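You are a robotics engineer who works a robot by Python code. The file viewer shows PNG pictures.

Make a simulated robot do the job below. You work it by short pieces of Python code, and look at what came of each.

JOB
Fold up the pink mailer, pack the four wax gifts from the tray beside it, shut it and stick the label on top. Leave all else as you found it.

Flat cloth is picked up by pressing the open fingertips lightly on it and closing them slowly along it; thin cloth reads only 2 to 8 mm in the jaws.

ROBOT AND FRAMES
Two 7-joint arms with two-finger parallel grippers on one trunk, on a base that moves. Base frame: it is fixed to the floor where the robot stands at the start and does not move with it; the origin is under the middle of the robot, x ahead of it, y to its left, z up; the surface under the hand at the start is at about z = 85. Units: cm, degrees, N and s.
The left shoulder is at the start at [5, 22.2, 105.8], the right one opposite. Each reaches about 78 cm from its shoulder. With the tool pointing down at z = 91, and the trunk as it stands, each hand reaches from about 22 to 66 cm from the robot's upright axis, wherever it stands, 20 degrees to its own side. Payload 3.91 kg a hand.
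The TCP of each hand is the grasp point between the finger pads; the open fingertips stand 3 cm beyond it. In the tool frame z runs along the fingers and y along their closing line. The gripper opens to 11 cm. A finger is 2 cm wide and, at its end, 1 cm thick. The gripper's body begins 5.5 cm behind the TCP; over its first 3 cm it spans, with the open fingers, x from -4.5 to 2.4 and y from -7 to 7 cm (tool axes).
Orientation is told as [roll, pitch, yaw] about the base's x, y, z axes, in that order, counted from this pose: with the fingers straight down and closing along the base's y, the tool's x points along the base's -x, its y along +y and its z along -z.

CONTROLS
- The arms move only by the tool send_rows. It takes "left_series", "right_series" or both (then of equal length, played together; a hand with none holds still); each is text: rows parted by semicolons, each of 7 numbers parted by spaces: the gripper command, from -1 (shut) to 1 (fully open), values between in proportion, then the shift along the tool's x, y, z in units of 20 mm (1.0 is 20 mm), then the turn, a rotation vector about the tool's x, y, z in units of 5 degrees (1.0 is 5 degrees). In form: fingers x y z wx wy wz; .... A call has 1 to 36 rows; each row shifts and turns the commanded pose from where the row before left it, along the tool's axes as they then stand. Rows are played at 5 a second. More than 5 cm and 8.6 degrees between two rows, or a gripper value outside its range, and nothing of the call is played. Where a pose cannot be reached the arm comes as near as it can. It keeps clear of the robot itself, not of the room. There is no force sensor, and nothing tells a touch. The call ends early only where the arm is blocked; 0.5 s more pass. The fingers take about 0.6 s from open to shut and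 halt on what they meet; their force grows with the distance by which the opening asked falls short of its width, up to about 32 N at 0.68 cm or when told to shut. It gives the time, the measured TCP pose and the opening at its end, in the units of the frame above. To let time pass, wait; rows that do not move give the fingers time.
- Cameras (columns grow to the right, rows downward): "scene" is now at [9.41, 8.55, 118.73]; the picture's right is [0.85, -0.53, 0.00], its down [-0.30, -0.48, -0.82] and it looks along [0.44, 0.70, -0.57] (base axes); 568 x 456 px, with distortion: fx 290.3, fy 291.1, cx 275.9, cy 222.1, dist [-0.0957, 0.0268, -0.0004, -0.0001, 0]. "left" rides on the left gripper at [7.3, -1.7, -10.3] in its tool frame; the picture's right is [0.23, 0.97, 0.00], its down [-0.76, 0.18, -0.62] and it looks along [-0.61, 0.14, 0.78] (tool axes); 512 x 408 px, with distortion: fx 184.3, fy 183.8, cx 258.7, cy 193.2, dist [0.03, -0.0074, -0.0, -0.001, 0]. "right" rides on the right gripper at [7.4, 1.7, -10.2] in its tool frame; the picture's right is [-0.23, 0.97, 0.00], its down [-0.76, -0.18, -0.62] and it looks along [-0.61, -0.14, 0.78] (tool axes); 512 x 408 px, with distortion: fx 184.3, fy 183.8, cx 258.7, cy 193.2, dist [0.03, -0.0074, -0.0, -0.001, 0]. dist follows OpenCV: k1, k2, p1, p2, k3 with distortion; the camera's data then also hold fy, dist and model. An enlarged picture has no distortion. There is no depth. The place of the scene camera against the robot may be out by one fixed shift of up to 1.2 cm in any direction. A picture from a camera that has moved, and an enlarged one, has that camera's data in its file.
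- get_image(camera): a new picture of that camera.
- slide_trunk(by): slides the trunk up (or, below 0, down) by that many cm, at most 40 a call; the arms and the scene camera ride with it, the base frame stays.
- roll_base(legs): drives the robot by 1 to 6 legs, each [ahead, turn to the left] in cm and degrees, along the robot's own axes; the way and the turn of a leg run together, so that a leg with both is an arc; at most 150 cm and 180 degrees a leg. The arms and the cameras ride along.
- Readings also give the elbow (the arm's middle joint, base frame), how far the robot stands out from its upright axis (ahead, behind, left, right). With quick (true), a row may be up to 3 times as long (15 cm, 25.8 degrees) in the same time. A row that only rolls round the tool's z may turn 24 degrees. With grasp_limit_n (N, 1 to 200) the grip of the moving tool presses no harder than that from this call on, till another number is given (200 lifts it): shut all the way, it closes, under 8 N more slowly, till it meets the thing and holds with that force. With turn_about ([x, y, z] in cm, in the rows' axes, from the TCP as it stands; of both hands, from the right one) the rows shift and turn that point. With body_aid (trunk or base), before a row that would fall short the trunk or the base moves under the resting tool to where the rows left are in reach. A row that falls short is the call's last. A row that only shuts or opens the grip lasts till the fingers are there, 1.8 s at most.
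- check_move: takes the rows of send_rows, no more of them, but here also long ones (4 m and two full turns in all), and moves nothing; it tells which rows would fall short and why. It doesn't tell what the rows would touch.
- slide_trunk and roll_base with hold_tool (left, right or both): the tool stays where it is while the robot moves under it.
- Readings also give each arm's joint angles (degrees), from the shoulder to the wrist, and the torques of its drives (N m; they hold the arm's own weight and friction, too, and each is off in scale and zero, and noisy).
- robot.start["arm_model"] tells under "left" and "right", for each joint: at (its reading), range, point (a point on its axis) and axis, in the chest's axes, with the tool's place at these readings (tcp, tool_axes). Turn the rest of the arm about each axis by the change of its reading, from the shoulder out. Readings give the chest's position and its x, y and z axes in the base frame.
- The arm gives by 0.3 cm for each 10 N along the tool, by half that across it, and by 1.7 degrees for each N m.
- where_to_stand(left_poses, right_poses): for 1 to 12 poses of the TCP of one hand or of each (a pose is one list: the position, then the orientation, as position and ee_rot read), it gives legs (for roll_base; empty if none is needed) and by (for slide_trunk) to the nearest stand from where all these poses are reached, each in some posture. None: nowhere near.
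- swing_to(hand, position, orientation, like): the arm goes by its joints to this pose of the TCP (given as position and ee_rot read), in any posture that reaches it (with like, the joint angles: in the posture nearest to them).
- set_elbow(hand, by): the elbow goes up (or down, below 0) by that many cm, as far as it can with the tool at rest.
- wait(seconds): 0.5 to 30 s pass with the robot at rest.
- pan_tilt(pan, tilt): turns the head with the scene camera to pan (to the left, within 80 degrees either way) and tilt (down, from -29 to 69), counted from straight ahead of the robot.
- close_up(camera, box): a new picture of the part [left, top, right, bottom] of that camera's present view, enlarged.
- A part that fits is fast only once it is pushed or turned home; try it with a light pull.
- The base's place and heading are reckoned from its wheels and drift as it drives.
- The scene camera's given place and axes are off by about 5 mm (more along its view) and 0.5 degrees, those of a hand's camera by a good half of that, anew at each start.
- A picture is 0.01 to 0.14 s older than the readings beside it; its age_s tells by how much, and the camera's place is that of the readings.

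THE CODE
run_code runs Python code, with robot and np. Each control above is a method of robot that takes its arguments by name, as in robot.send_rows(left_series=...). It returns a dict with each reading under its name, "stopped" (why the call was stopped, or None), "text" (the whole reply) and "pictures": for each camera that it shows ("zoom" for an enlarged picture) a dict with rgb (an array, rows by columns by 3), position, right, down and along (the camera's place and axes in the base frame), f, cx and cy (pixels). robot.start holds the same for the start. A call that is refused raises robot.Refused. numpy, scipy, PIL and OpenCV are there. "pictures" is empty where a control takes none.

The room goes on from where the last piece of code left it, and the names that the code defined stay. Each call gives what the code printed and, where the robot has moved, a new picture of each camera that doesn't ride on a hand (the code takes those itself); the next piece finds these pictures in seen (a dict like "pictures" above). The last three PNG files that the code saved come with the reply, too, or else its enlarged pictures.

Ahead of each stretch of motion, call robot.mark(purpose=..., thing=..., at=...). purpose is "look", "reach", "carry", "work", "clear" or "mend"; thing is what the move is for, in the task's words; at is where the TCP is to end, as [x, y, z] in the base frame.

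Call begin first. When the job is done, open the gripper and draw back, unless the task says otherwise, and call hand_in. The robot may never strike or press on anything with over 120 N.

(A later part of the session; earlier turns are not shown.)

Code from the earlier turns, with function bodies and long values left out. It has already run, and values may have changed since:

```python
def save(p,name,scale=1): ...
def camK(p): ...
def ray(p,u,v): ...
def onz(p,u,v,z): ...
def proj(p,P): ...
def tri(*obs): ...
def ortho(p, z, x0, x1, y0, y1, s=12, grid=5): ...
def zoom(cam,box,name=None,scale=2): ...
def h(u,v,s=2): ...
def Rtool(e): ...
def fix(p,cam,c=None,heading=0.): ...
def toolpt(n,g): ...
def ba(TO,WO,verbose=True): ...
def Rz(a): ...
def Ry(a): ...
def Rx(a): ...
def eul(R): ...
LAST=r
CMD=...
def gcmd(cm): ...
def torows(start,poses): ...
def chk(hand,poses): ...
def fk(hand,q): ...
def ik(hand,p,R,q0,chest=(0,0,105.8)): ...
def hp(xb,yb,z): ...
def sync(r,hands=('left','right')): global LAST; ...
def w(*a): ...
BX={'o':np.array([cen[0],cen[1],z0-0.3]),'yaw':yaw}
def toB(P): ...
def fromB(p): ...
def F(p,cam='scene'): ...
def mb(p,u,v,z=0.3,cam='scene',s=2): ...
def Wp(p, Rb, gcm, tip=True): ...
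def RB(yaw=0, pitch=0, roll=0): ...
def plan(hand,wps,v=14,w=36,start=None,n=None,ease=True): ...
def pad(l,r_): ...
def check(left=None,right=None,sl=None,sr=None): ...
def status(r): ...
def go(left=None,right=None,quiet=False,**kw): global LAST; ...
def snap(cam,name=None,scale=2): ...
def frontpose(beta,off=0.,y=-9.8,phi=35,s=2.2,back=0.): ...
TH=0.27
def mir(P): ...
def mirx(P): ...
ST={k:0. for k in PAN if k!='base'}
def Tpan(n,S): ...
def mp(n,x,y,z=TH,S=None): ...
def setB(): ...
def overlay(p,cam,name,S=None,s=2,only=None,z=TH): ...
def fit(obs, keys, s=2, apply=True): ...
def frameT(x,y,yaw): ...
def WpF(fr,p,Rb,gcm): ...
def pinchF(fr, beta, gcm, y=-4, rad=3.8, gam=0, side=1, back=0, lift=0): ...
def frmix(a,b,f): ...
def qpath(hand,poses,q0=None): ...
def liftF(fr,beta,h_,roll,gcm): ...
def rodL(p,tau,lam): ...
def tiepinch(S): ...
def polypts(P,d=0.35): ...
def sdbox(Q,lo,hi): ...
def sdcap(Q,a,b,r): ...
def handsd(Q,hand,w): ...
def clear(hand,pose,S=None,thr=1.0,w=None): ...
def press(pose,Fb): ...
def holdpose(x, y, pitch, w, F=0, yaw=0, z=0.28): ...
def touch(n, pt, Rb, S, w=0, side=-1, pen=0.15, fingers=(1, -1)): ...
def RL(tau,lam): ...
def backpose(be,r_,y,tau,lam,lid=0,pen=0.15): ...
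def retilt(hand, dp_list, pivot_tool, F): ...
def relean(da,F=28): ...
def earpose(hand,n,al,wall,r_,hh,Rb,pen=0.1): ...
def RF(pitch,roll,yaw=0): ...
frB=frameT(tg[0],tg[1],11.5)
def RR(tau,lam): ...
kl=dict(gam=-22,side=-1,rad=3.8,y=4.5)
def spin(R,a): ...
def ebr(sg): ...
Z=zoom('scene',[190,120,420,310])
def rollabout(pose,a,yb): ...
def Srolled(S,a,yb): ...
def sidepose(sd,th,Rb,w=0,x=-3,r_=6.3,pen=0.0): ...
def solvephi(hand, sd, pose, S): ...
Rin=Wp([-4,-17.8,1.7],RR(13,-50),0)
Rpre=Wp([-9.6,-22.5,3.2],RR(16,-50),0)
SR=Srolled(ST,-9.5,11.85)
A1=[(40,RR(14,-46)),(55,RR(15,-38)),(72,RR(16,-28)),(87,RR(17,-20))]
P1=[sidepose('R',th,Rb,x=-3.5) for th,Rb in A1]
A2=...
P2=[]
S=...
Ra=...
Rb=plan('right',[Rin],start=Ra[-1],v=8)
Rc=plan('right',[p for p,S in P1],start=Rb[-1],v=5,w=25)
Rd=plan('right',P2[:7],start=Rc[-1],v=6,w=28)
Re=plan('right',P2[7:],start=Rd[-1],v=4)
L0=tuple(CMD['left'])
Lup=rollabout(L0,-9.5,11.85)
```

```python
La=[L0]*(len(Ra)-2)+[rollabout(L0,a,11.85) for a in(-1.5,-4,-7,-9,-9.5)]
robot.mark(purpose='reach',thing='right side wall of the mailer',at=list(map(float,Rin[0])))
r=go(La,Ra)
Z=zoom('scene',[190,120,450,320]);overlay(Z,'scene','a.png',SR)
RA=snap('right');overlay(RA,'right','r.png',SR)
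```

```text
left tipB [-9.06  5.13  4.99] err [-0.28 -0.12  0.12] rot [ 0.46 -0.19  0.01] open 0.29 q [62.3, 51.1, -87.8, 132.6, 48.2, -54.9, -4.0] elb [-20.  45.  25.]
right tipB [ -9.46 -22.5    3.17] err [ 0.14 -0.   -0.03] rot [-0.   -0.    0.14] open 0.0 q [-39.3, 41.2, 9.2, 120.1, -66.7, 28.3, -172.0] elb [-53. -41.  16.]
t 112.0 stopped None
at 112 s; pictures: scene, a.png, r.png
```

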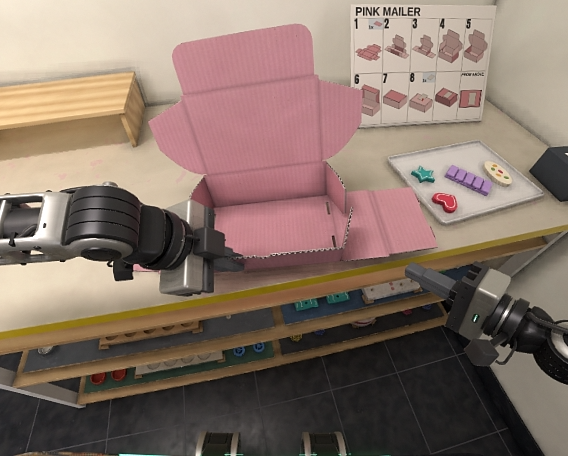

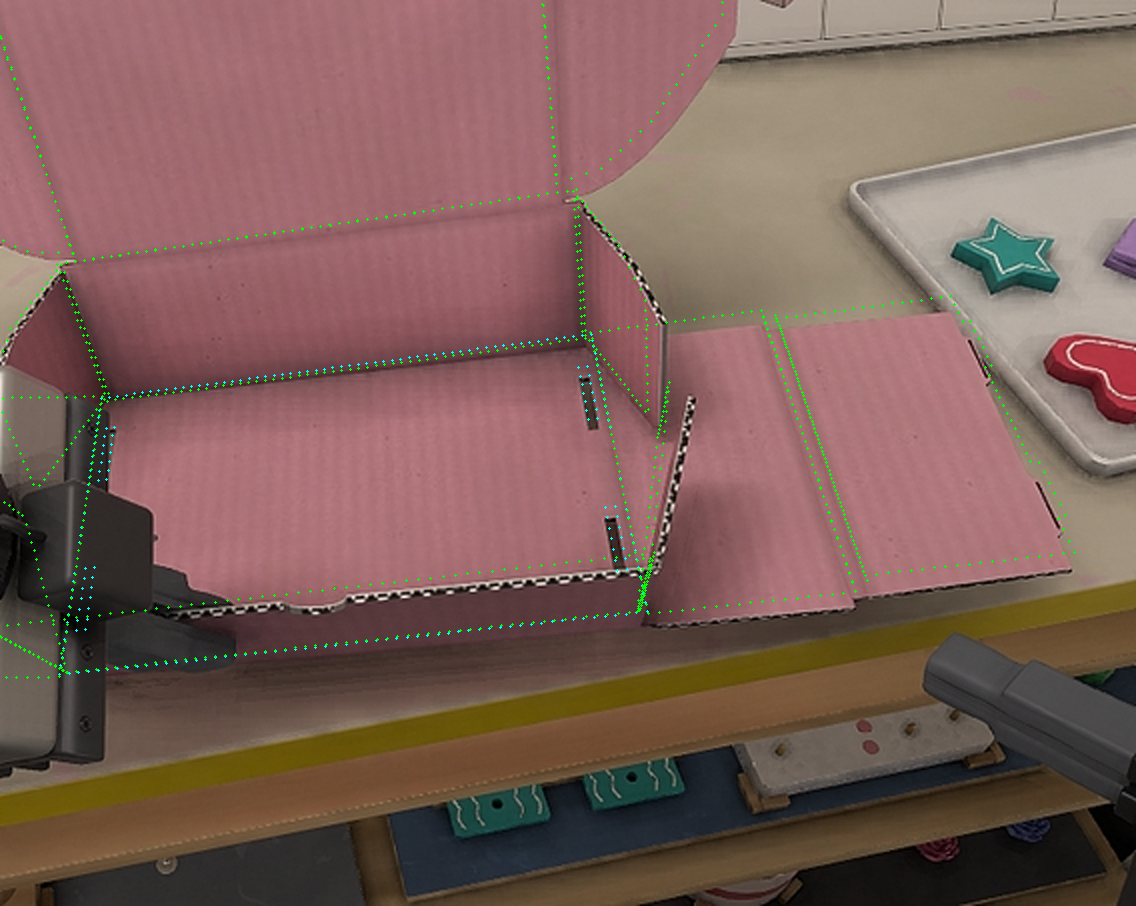

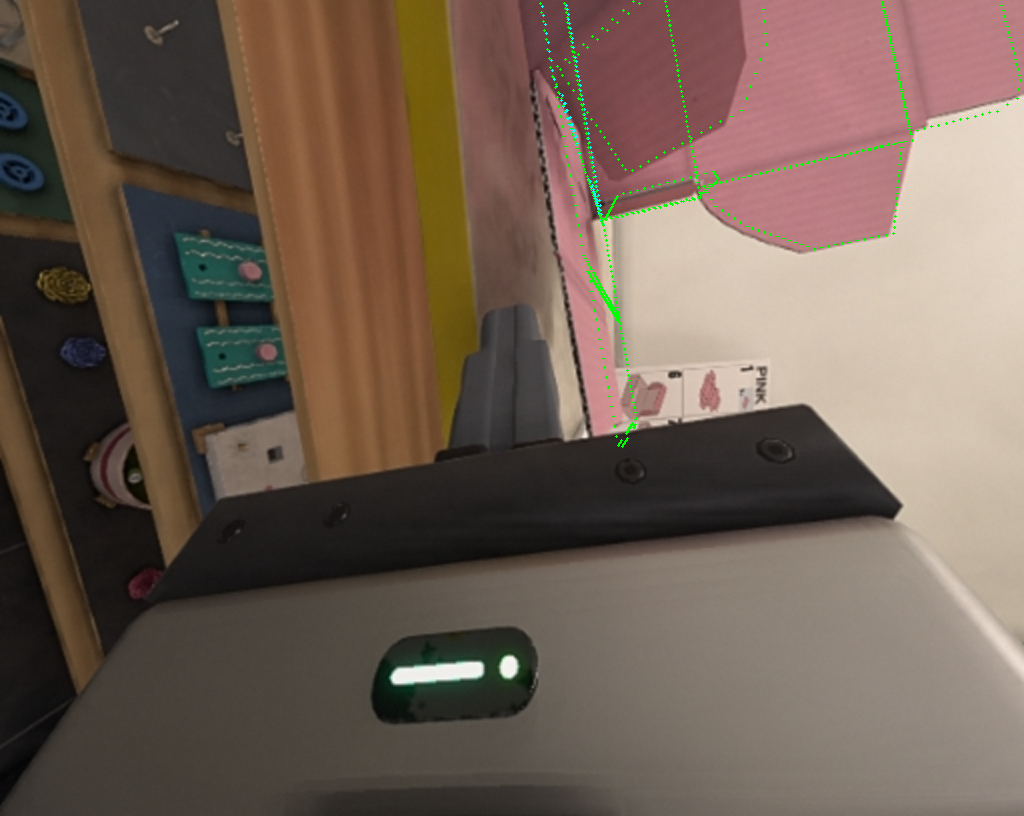

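```python
Rb=plan('right',[Wp([-4,-17.8,1.55],RR(12,-50),0)],v=8)
Rc=plan('right',[p for p,S in P1],start=Rb[-1],v=4.2,w=22)
Rr_=Rb+[Rb[-1]]*2+Rc
Lb=[tuple(CMD['left'])]*len(Rb)+[rollabout(L0,a,11.85) for a in(-8,-5,-2,0)]
t=check(Lb,Rr_);print(t)
if 'every row' in t:
    robot.mark(purpose='work',thing='right side wall of the mailer',at=list(map(float,Rc[-1][0])))
    r=go(Lb,Rr_);print(r['right_joint torques'])
    ST.update(oR=87,eFR=88,eBR=88,sR=0,iR=0)
    Z=zoom('scene',[190,120,450,320]);overlay(Z,'scene','a.png')
    RA=snap('right');overlay(RA,'right','r.png')
    LA=snap('left');overlay(LA,'left','l.png')
```

```text
18 rows (step 1): every row is in reach
left tipB [-8.53  4.66  4.38] err [0.17 0.15 0.63] rot [-0.68 -1.22  1.72] open 0.48 q [64.4, 43.3, -89.1, 131.0, 45.4, -67.3, 1.0] elb [-17.  42.  24.]
right tipB [ -2.5  -13.24   5.97] err [ 0.19 -0.29  0.04] rot [-0.61 -1.59 -1.86] open 0.0 q [2.1, 43.1, -15.3, 104.7, -72.3, 51.4, -164.0] elb [-38. -41.  13.]
t 115.9 stopped None
[6.1, 3.36, 2.9, 7.95, 2.31, 0.88, 0.59]
at 116 s; pictures: scene, a.png, r.png, l.png
```

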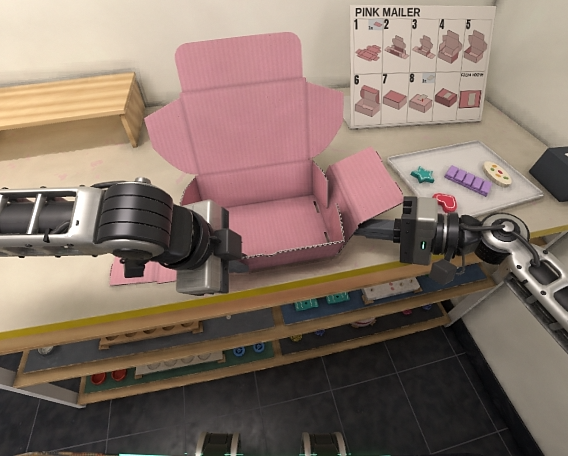

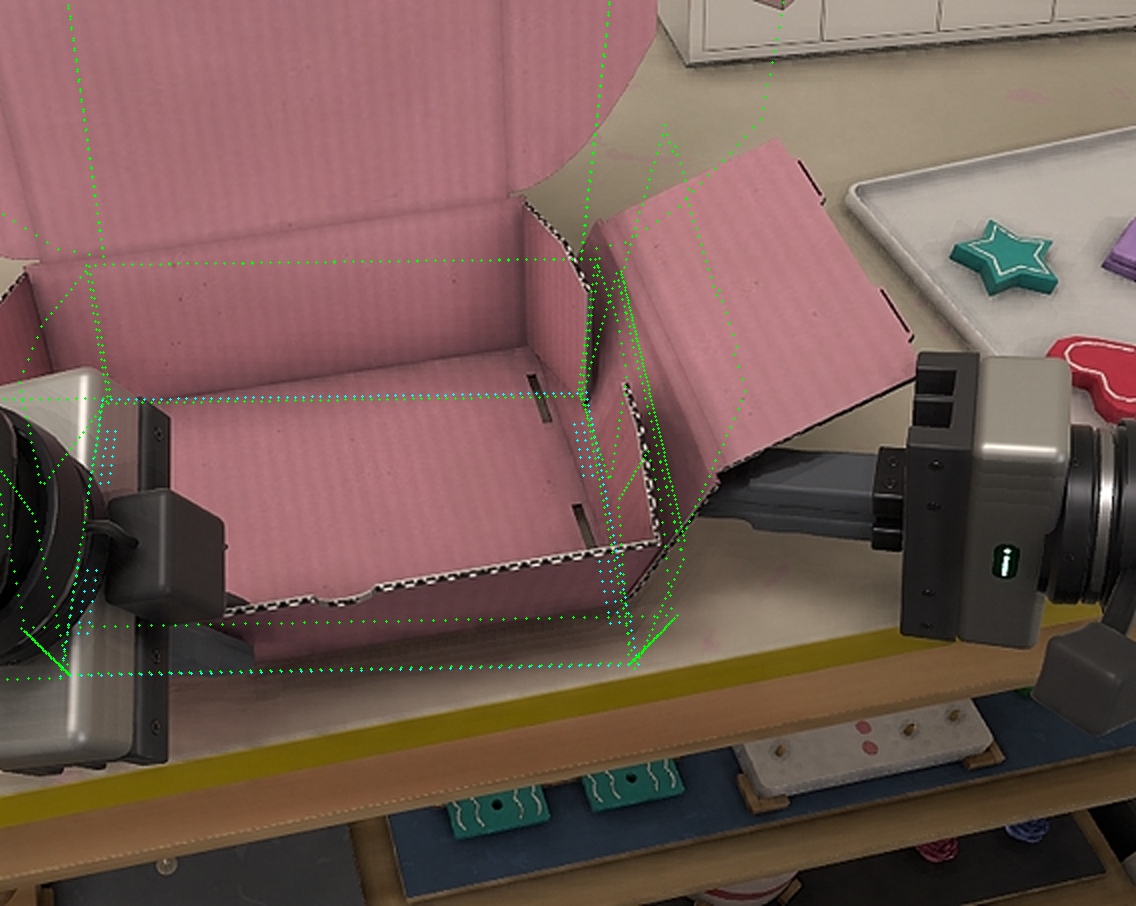

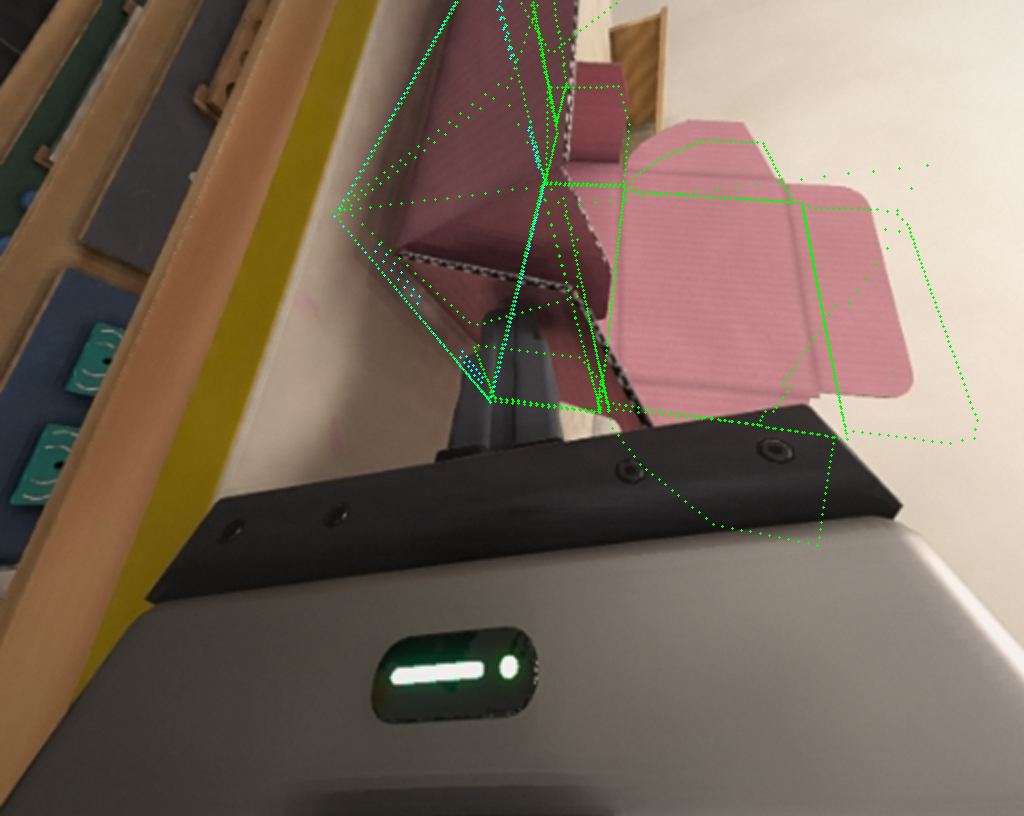

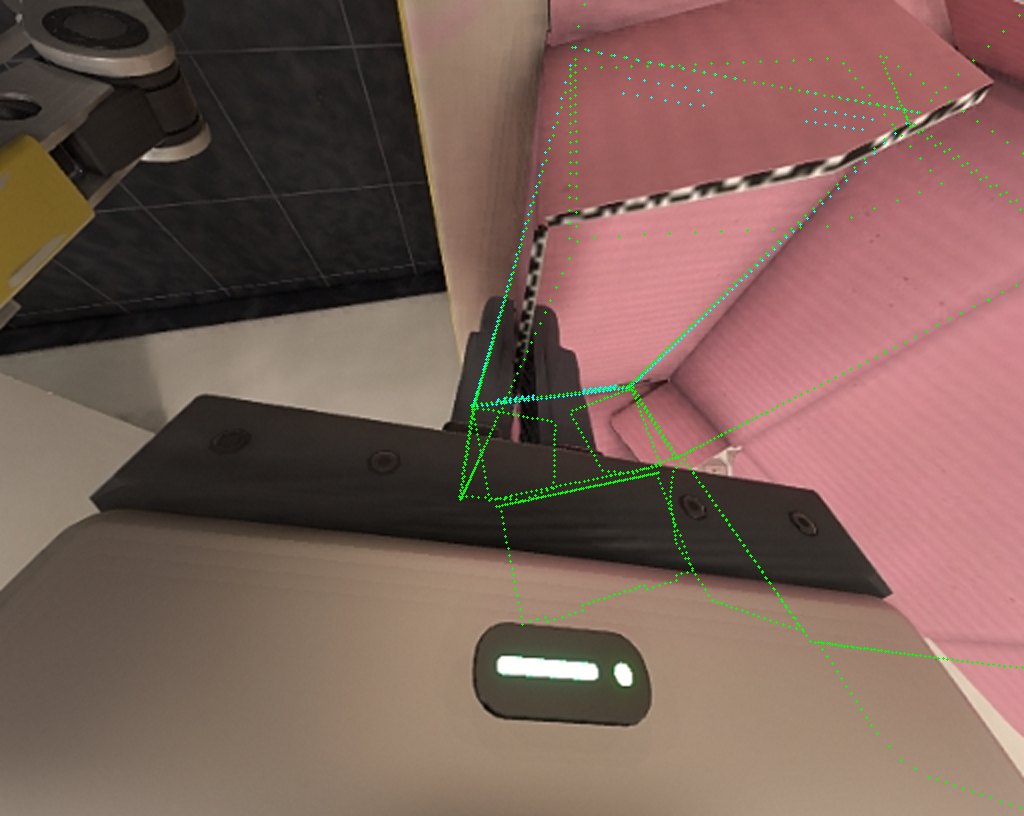

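```python
Za=zoom('scene',[290,135,430,260],'a.png')
Zb=zoom('right',[170,90,350,235],'b.png')
Zc=zoom('left',[280,150,400,260],'c.png')
print(LAST['left_joint torques'],LAST['right_joint torques'])
```

```text
[4.64, -0.67, 0.75, 2.36, 1.3, 0.42, -0.88] [6.1, 3.36, 2.9, 7.95, 2.31, 0.88, 0.59]
at 116 s; pictures: a.png, b.png, c.png
```

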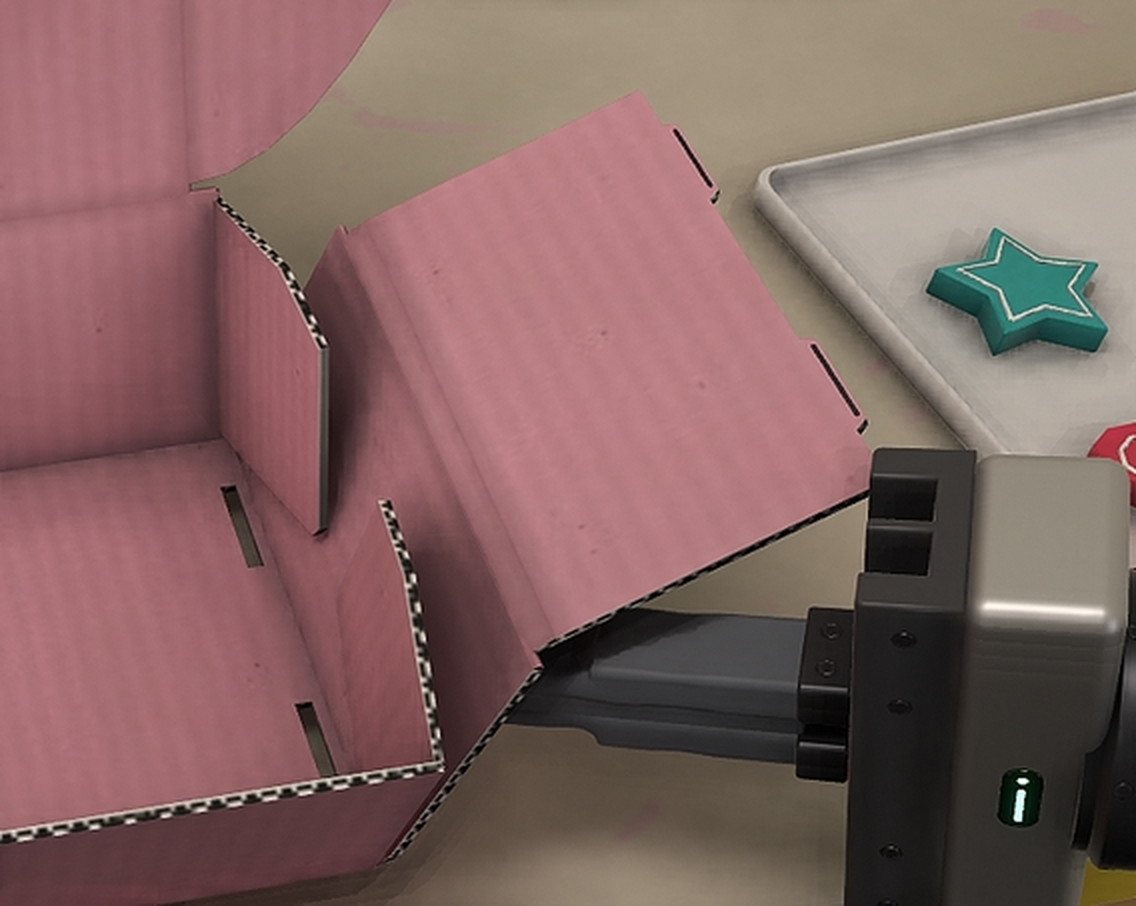

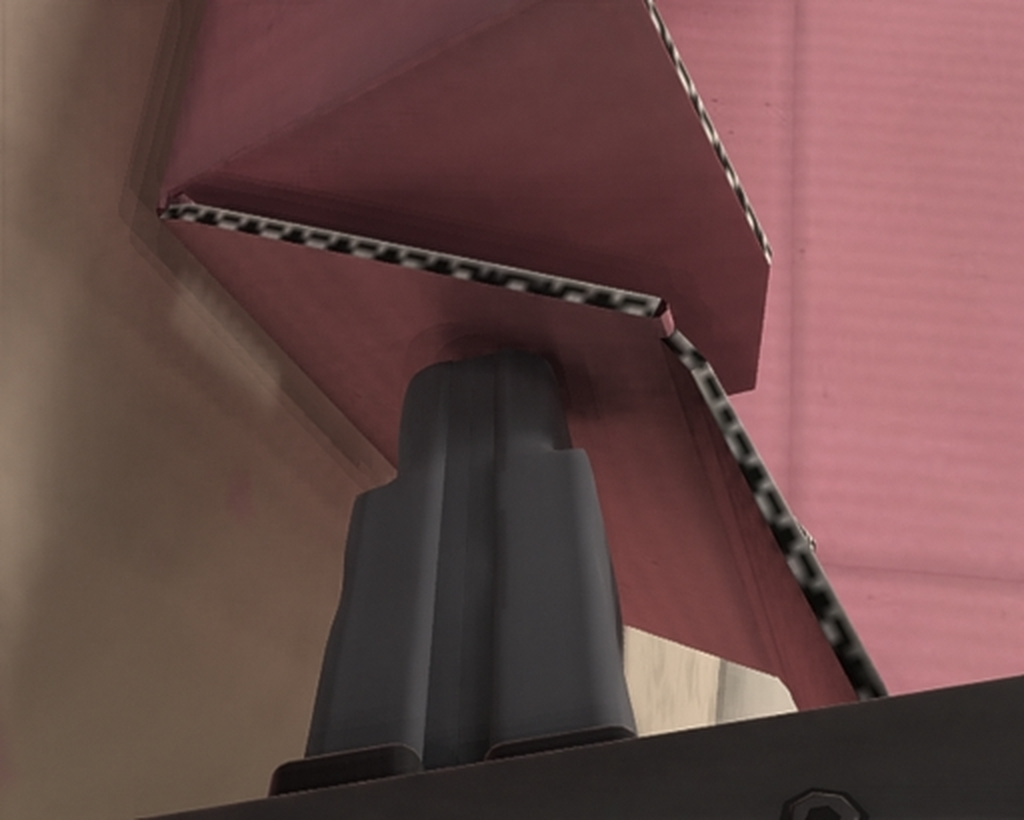

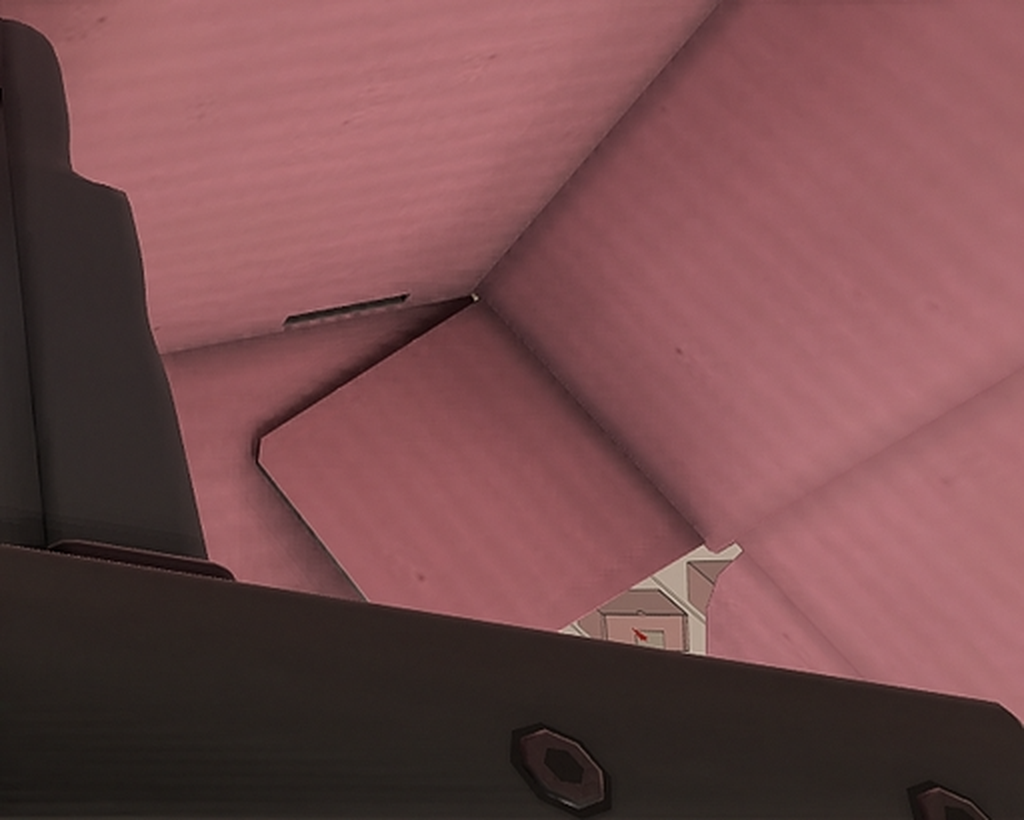

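```python
STg=dict(ST)
ST.update(oR=60,sR=-15,iR=-15,eFR=78,eBR=78,yaw=ST['yaw']+5)
obs=[(Za,'scene',(236,486),'base',(5.62,-11.4)),(Za,'scene',(246,567),'base',(2.45,-11.0)),(Za,'scene',(313,703),'base',(-2.45,-11.4)),
(Za,'scene',(637,92),'iR',(7.07,-27.87)),(Za,'scene',(343,226),'oR',(7.75,-19.65)),(Za,'scene',(541,661),'oR',(-7.75,-19.65,TH/2)),(Za,'scene',(675,129),'iR',(5.2,-28.0)),(Za,'scene',(860,415),'iR',(-5.2,-28.0)),
(Za,'scene',(218,192),'back',(15.31,-11.58)),(Za,'scene',(324,347),'eBR',(13.65,-18.75,TH/2)),(Za,'scene',(385,501),'eFR',(-13.65,-18.75,TH/2)),(Za,'scene',(438,768),'front',(-15.42,-11.58,TH/2)),
(Zb,'right',(662,306),'oR',(-7.75,-19.65,TH/2)),(Zb,'right',(175,200),'base',(-7.65,-11.7,TH/2)),(Zb,'right',(770,262),'eFR',(-14.9,-16.3,TH/2)),
(Zc,'left',(408,296),'base',(5.62,-11.0)),(Zc,'left',(740,545),'back',(15.31,-11.58)),
(Z,'scene',(29,266),'back',(15.31,11.58)),(Z,'scene',(341,601),'front',(-14.2,0,TH/2))]
so=fit(obs,['x','y','z','yaw','rx','ry','oR','sR','iR','back','front','eFR','eBR'])
P=np.array(LAST['right_position']);R=Rtool(LAST['right_ee_rot'])
print('corner in tool',R.T@(mp('iR',-7.07,-27.87,TH/2)-P),'tab',R.T@(mp('iR',-5.35,-28.17,TH/2)-P))
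print(clear('right',(P,R,-1),ST,0.8))
print([toB(mp('base',x,y,0)) for x in(-7.65,7.65) for y in(-11.85,11.85)])
overlay(Za,'scene','a.png');overlay(RA,'right','r.png')
```

```text
fit {'x': 34.87, 'y': 60.89, 'z': 85.48, 'yaw': 19.21, 'rx': -3.0, 'ry': 0.38, 'oR': 69.6, 'sR': -40.73, 'iR': -0.99, 'back': 69.67, 'front': 72.12, 'eFR': 82.83, 'eBR': 82.21} max res 0.49
corner in tool [-2.2   4.46 -5.86] tab [-3.84  4.73 -5.31]
{'oR:f+': -0.31, 'oR:f-': 0.09, 'iR:body': -0.33}
[array([ -5.15, -11.42,   1.1 ]), array([-8.14, 12.05, -0.14]), array([10.03, -9.49,  0.99]), array([ 7.03, 13.98, -0.25])]
at 116 s; pictures: a.png, r.png
```

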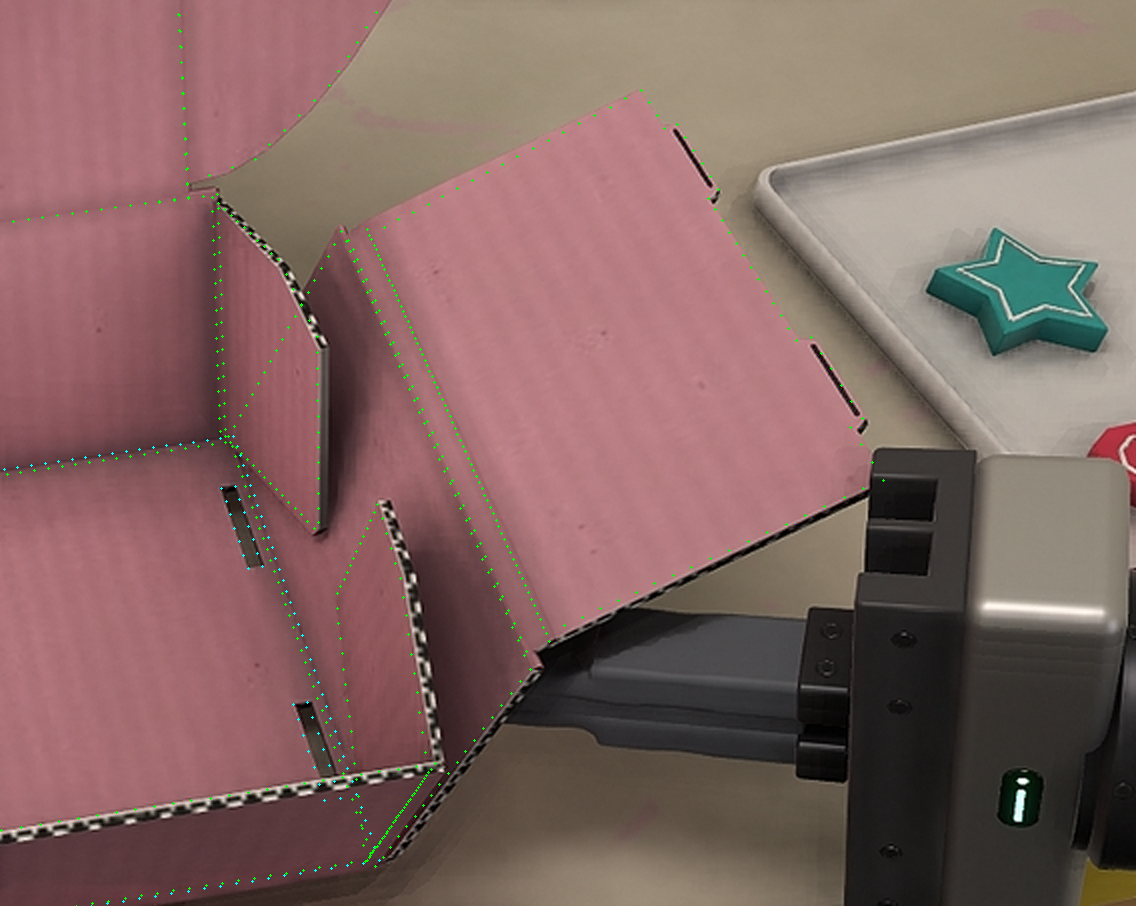

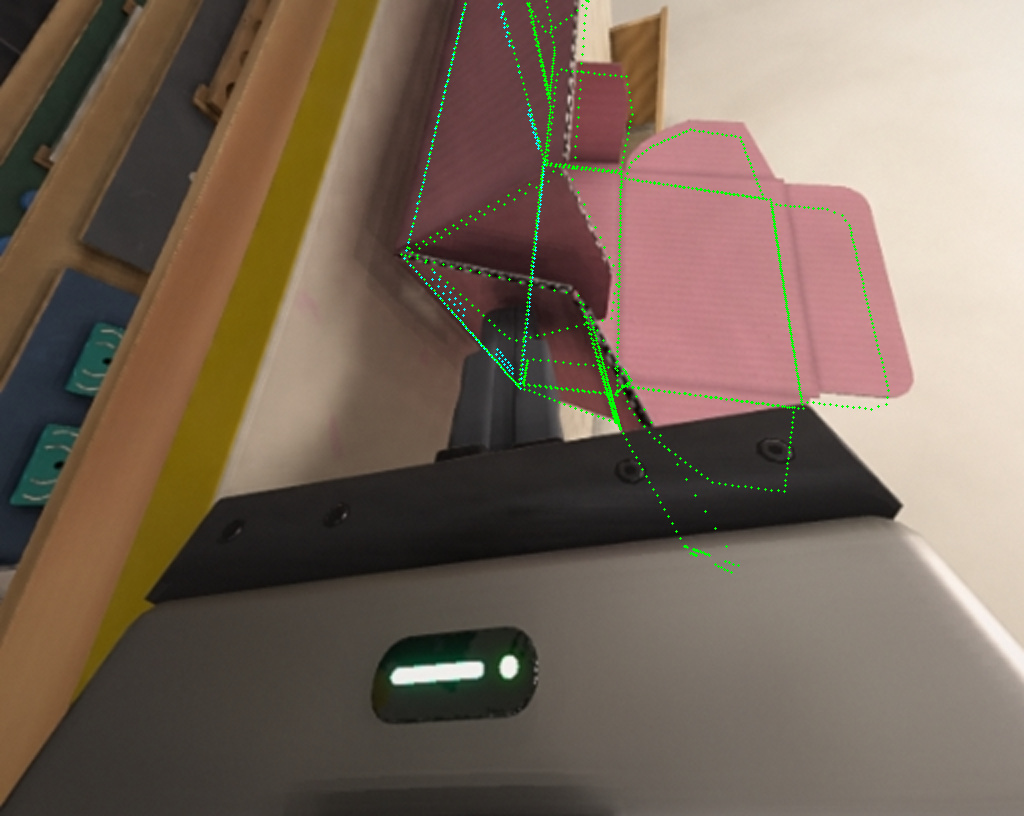

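```python
SJ=dict(ST)
ST.update(x=STg['x'],y=STg['y'],z=85.05,yaw=STg['yaw'],rx=0,ry=0,oR=48,sR=-12,iR=-10,back=70,eFR=78,eBR=78)
P,R,gv=CMD['right']
w1=(P-1.6*R[:,2]+np.array([0,0,-0.2]),Rz(BX['yaw'])@RR(13,-24),gv)
p2,S2=sidepose('R',62,RR(7,-40),x=-4.3,r_=6.0);p3,S3_=sidepose('R',42,RR(6,-52),x=-4.5,r_=6.0)
for p,S in((p2,S2),(p3,S3_)):
    for a in(-42,-20,0):
        S['sR']=a/2;S['iR']=a/2;print(a,toB(p[0]+3*p[1][:,2]),clear('right',p,S,0.9))
P_,R_,_=p3;print([toB(P_+R_@np.array([x,-5.7,z])) for x in(-2.4,2.4) for z in(-5.5,-11)],toB(P_+R_@np.array([-4.5,-1.8,-5.5])))
Rp=plan('right',[w1,p2,p3],v=4,w=18)
print(check(None,Rp))
```

```text
-42 [ -3.66 -15.55   4.6 ] {'oR:f+': 0.04, 'oR:f-': 0.49, 'iR:body': -0.23, 'tbl:body': -0.03}
-20 [ -3.66 -15.55   4.6 ] {'oR:f+': 0.04, 'oR:f-': 0.49, 'tbl:body': -0.03}
0 [ -3.66 -15.55   4.6 ] {'oR:f+': 0.04, 'oR:f-': 0.49, 'tbl:body': -0.03}
-42 [ -4.02 -17.22   3.15] {'oR:f+': -0.08, 'oR:f-': 0.69, 'sR:f+': 0.35, 'iR:f+': 0.27, 'iR:body': 0.58, 'tbl:body': -1.63}
-20 [ -4.02 -17.22   3.15] {'oR:f+': -0.08, 'oR:f-': 0.69, 'sR:f+': 0.35, 'iR:f+': 0.56, 'tbl:body': -1.63}
0 [ -4.02 -17.22   3.15] {'oR:f+': -0.08, 'oR:f-': 0.69, 'sR:f+': 0.35, 'iR:f+': 0.64, 'tbl:body': -1.63}
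[array([ -9.67, -24.68,  -1.63]), array([-13.98, -28.05,  -1.06]), array([-12.63, -20.9 ,  -1.63]), array([-16.94, -24.27,  -1.06])] [ -8.06 -26.09   2.25]
12 rows (step 1): every row is in reach
at 116 s; pictures: scene
```

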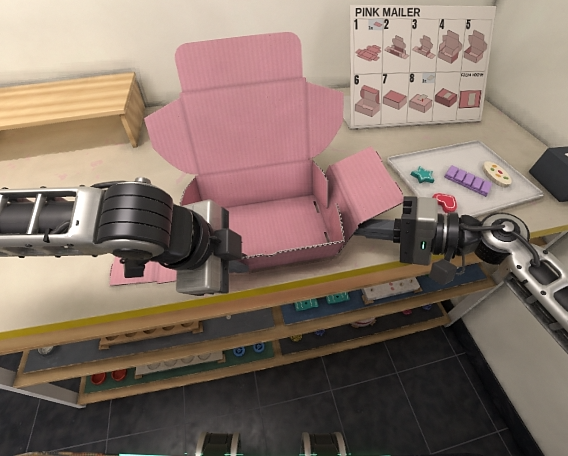

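```python
robot.mark(purpose='mend',thing='right side wall of the mailer, caught on the palm',at=list(map(float,Rp[-1][0])))
r=go(None,Rp);print(r['left_joint torques'],r['right_joint torques'])
ST.update(oR=42,sR=-10,iR=-10)
Z=zoom('scene',[140,30,450,290]);overlay(Z,'scene','a.png')
RA=snap('right');overlay(RA,'right','r.png')
Za=zoom('scene',[290,135,430,275],'b.png')
```

```text
left tipB [-8.86  4.56  3.9 ] err [-0.09  0.05  0.18] rot [-0.08 -0.36  0.15] open 0.25 q [64.6, 43.1, -89.5, 130.4, 47.0, -66.7, -0.9] elb [-17.  42.  25.]
right tipB [ -3.9  -17.07   3.13] err [ 0.12  0.13 -0.03] rot [ 0.2  -0.1   0.24] open 0.0 q [-22.5, 11.1, 9.8, 111.8, -85.2, 45.1, -172.8] elb [-50. -27.   7.]
t 118.8 stopped None
[6.74, 0.61, 3.88, 1.77, 0.18, 0.42, -0.3] [0.89, 3.16, 2.1, 6.52, 0.97, -0.07, 0.05]
at 119 s; pictures: scene, a.png, r.png, b.png
```

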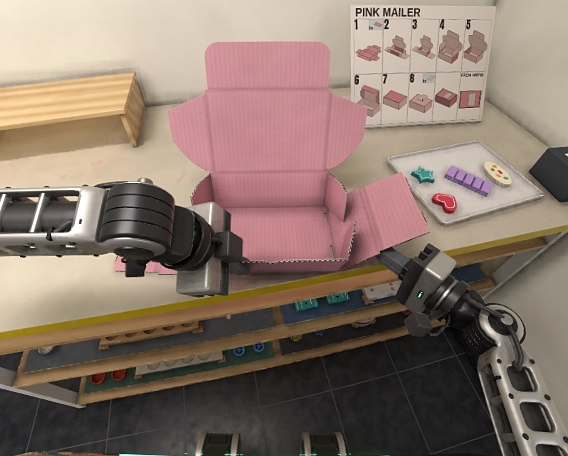

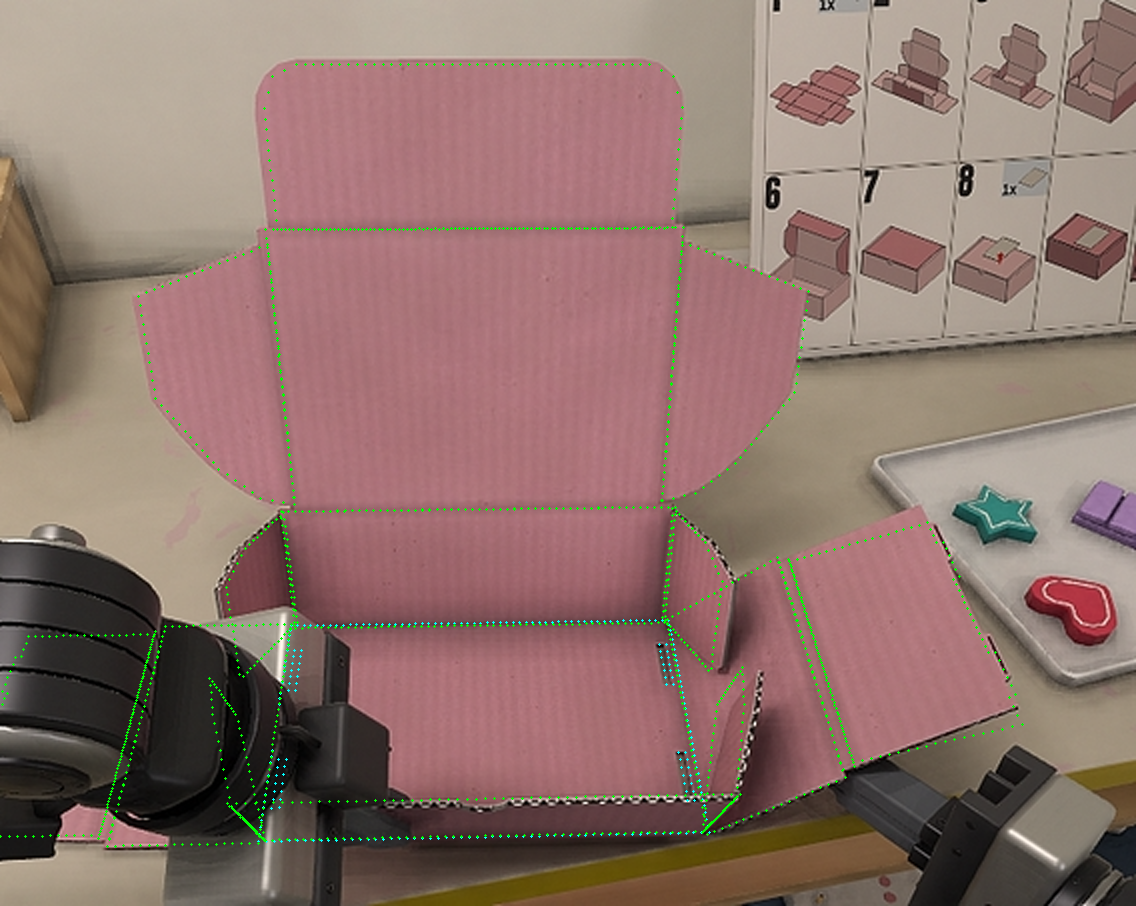

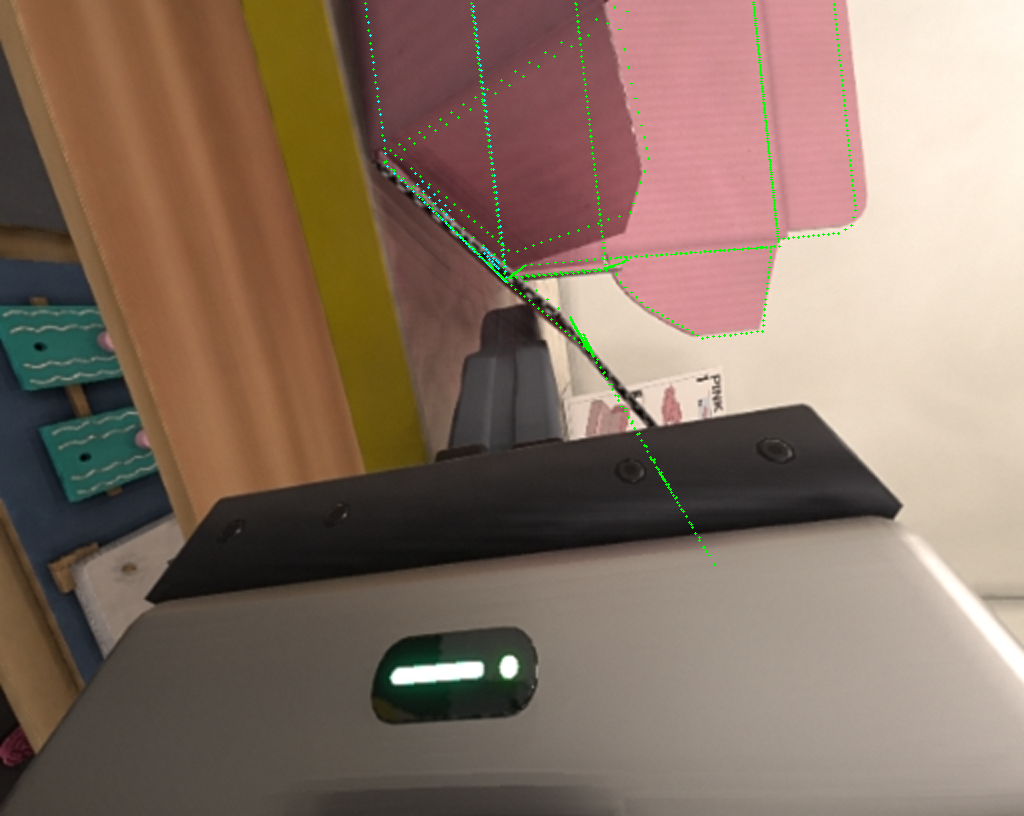

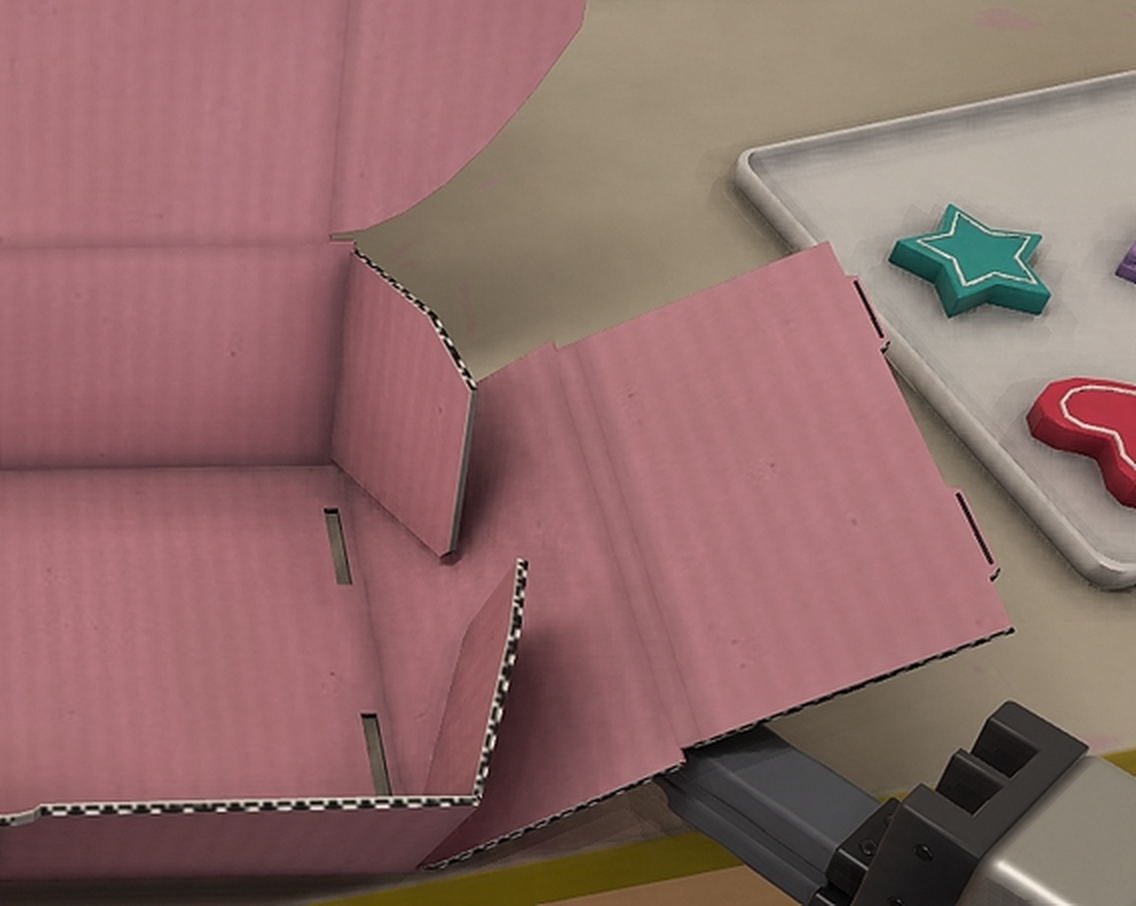

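```python
Zr=zoom('right',[280,80,450,215],'b.png')
Zl=zoom('left',[240,0,512,217],'c.png')
Zs=zoom('scene',[160,85,290,230],'a.png')
```

```text
at 119 s; pictures: b.png, c.png, a.png
```

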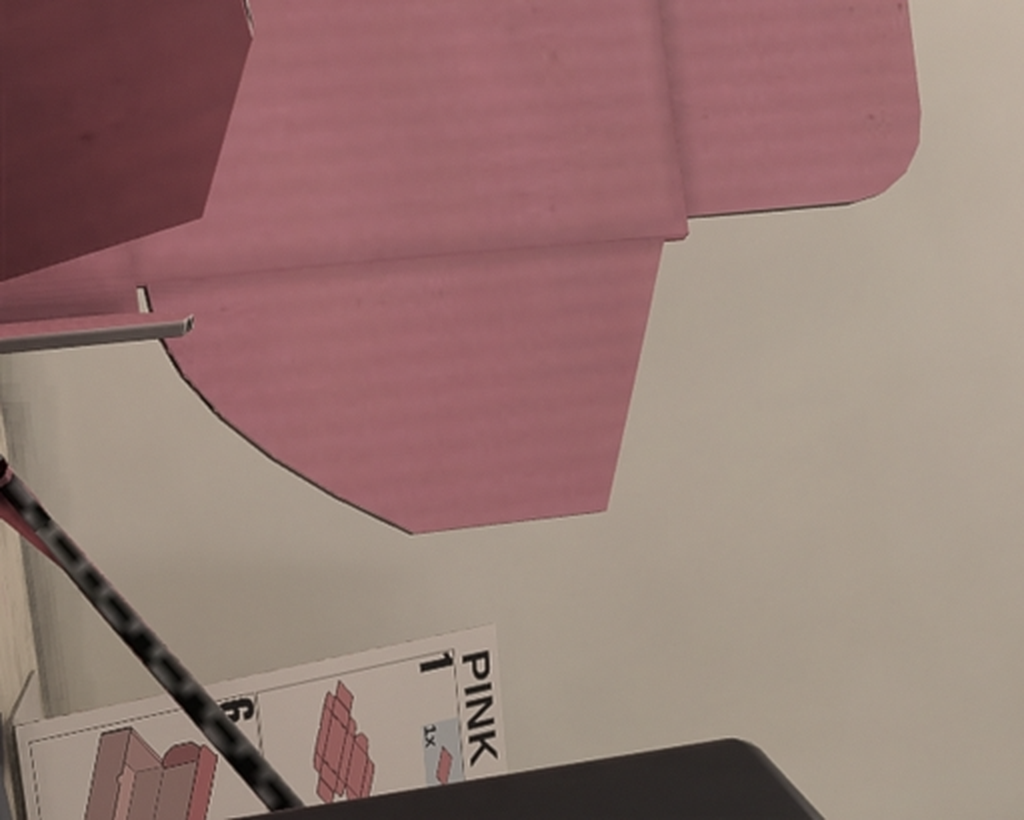

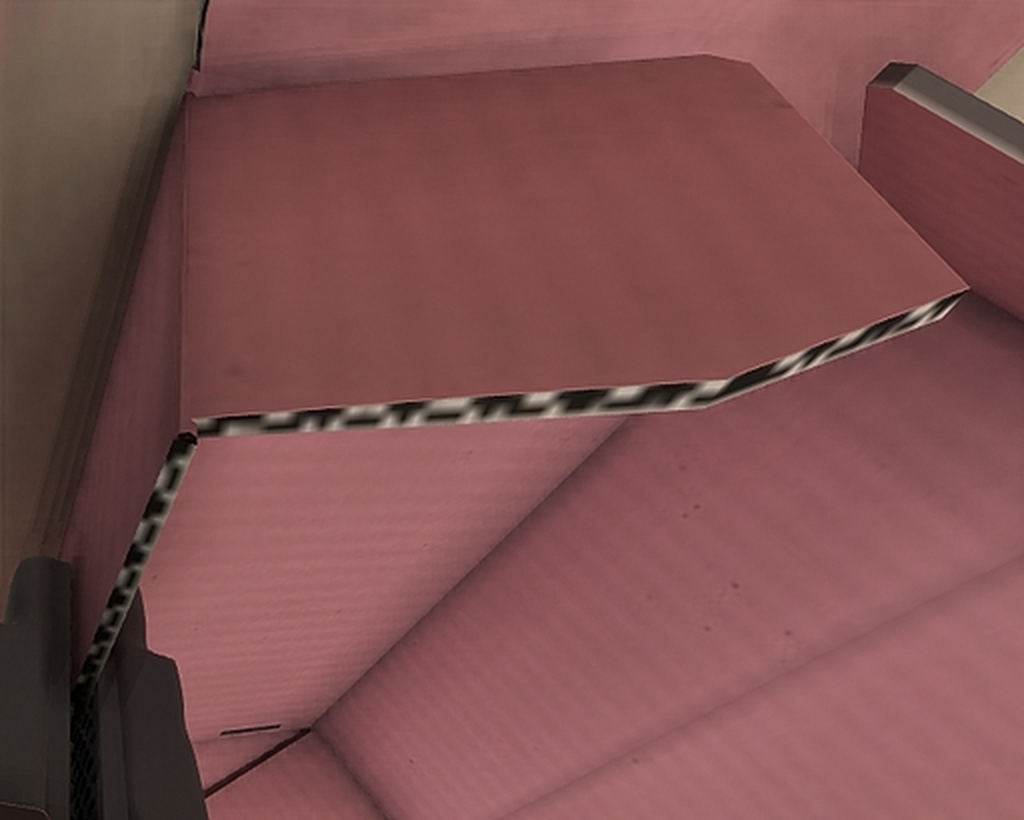

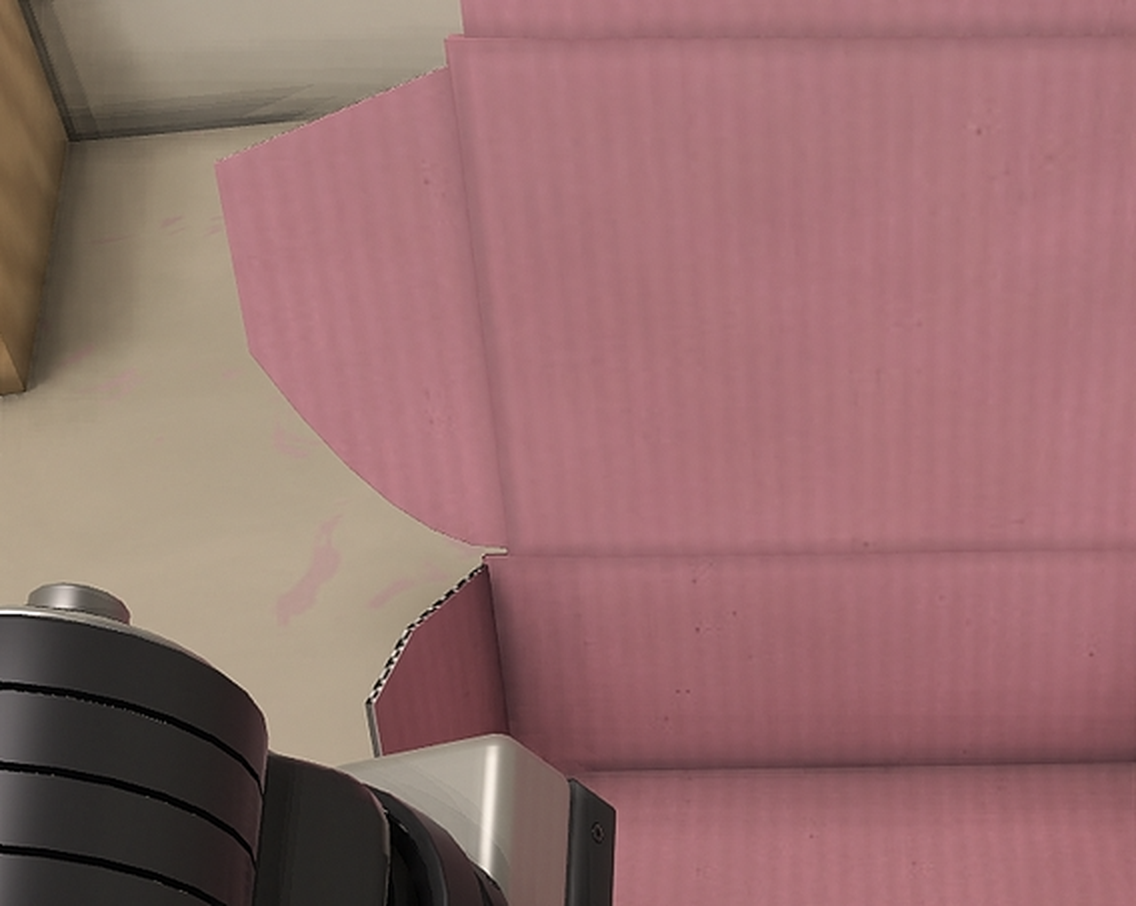

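```python
M=TH/2
obs=[(Za,'scene',(338,508),'base',(5.62,-11.4)),(Za,'scene',(339,585),'base',(2.45,-11.0)),(Za,'scene',(376,713),'base',(-2.45,-11.4)),
(Za,'scene',(827,241),'iR',(7.07,-27.87)),(Za,'scene',(1011,628),'iR',(-7.07,-27.87)),(Za,'scene',(553,343),'oR',(7.75,-19.65)),(Za,'scene',(682,761),'oR',(-7.75,-19.65)),
(Za,'scene',(354,243),'back',(15.31,-11.58)),(Za,'scene',(474,386),'eBR',(13.65,-18.75,M)),(Za,'scene',(523,560),'eFR',(-13.65,-18.75,M)),(Za,'scene',(477,801),'front',(-15.42,-11.58,M)),
(Zr,'right',(687,236),'lid',(30.25,-10.75)),(Zr,'right',(607,510),'dR',(27.2,-17.55)),(Zr,'right',(413,533),'dR',(22,-17.55)),(Zr,'right',(143,287),'lid',(15.5,-10.75)),(Zr,'right',(191,322),'eBR',(13.65,-18.75,M)),(Zr,'right',(202,217),'eFR',(-13.65,-18.75,0)),
(Z,'scene',(805,292),'dR',(27.2,-17.55)),(Z,'scene',(682,227),'lid',(30.25,-10.75)),
(Zs,'scene',(445,40),'lid',(30.25,10.75)),(Zs,'scene',(215,163),'dL',(27.2,17.55)),(Zs,'scene',(483,556),'back',(15.31,11.58)),(Zs,'scene',(370,703),'eBL',(13.65,18.75,M)),(Zs,'scene',(410,632),'eBL',(14.9,16.3,M)),
(Zl,'left',(968,290),'eFL',(-13.65,18.75,0)),(Zl,'left',(730,377),'eFL',(-14.9,16.3,0)),(Zl,'left',(706,54),'eFL',(-8.0,18.45,0)),(Zl,'left',(186,437),'front',(-15.42,11.58,M)),(Zl,'left',(903,73),'eBL',(8.3,18.75,M))]
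so=fit(obs,['x','y','yaw','oR','sR','back','front','eFR','eBR','eFL','eBL','lid','dR','dL']);setB()
print(np.linalg.norm(so.fun[:3*len(obs)].reshape(-1,3),axis=1))
print(toB(mp('eFL',-14.9,16.3,M)),toB(mp('eBL',14.9,16.3,M)))
```

```text
fit {'x': 34.11, 'y': 59.57, 'yaw': 12.19, 'oR': 40.91, 'sR': 2.18, 'back': 70.73, 'front': 72.29, 'eFR': 70.92, 'eBR': 72.35, 'eFL': 73.12, 'eBL': 71.34, 'lid': -0.44, 'dR': -2.16, 'dL': -0.32} max res 0.18
[0.05 0.04 0.03 0.01 0.01 0.08 0.07 0.12 0.12 0.07 0.09 0.1  0.09 0.14 0.1  0.15 0.19 0.07 0.11 0.1  0.04 0.2  0.03 0.12 0.08 0.1  0.1  0.14 0.19]
[-5.55 12.95  8.42] [ 5.82 13.09  8.45]
at 119 s; pictures: none, as the robot has not moved
```

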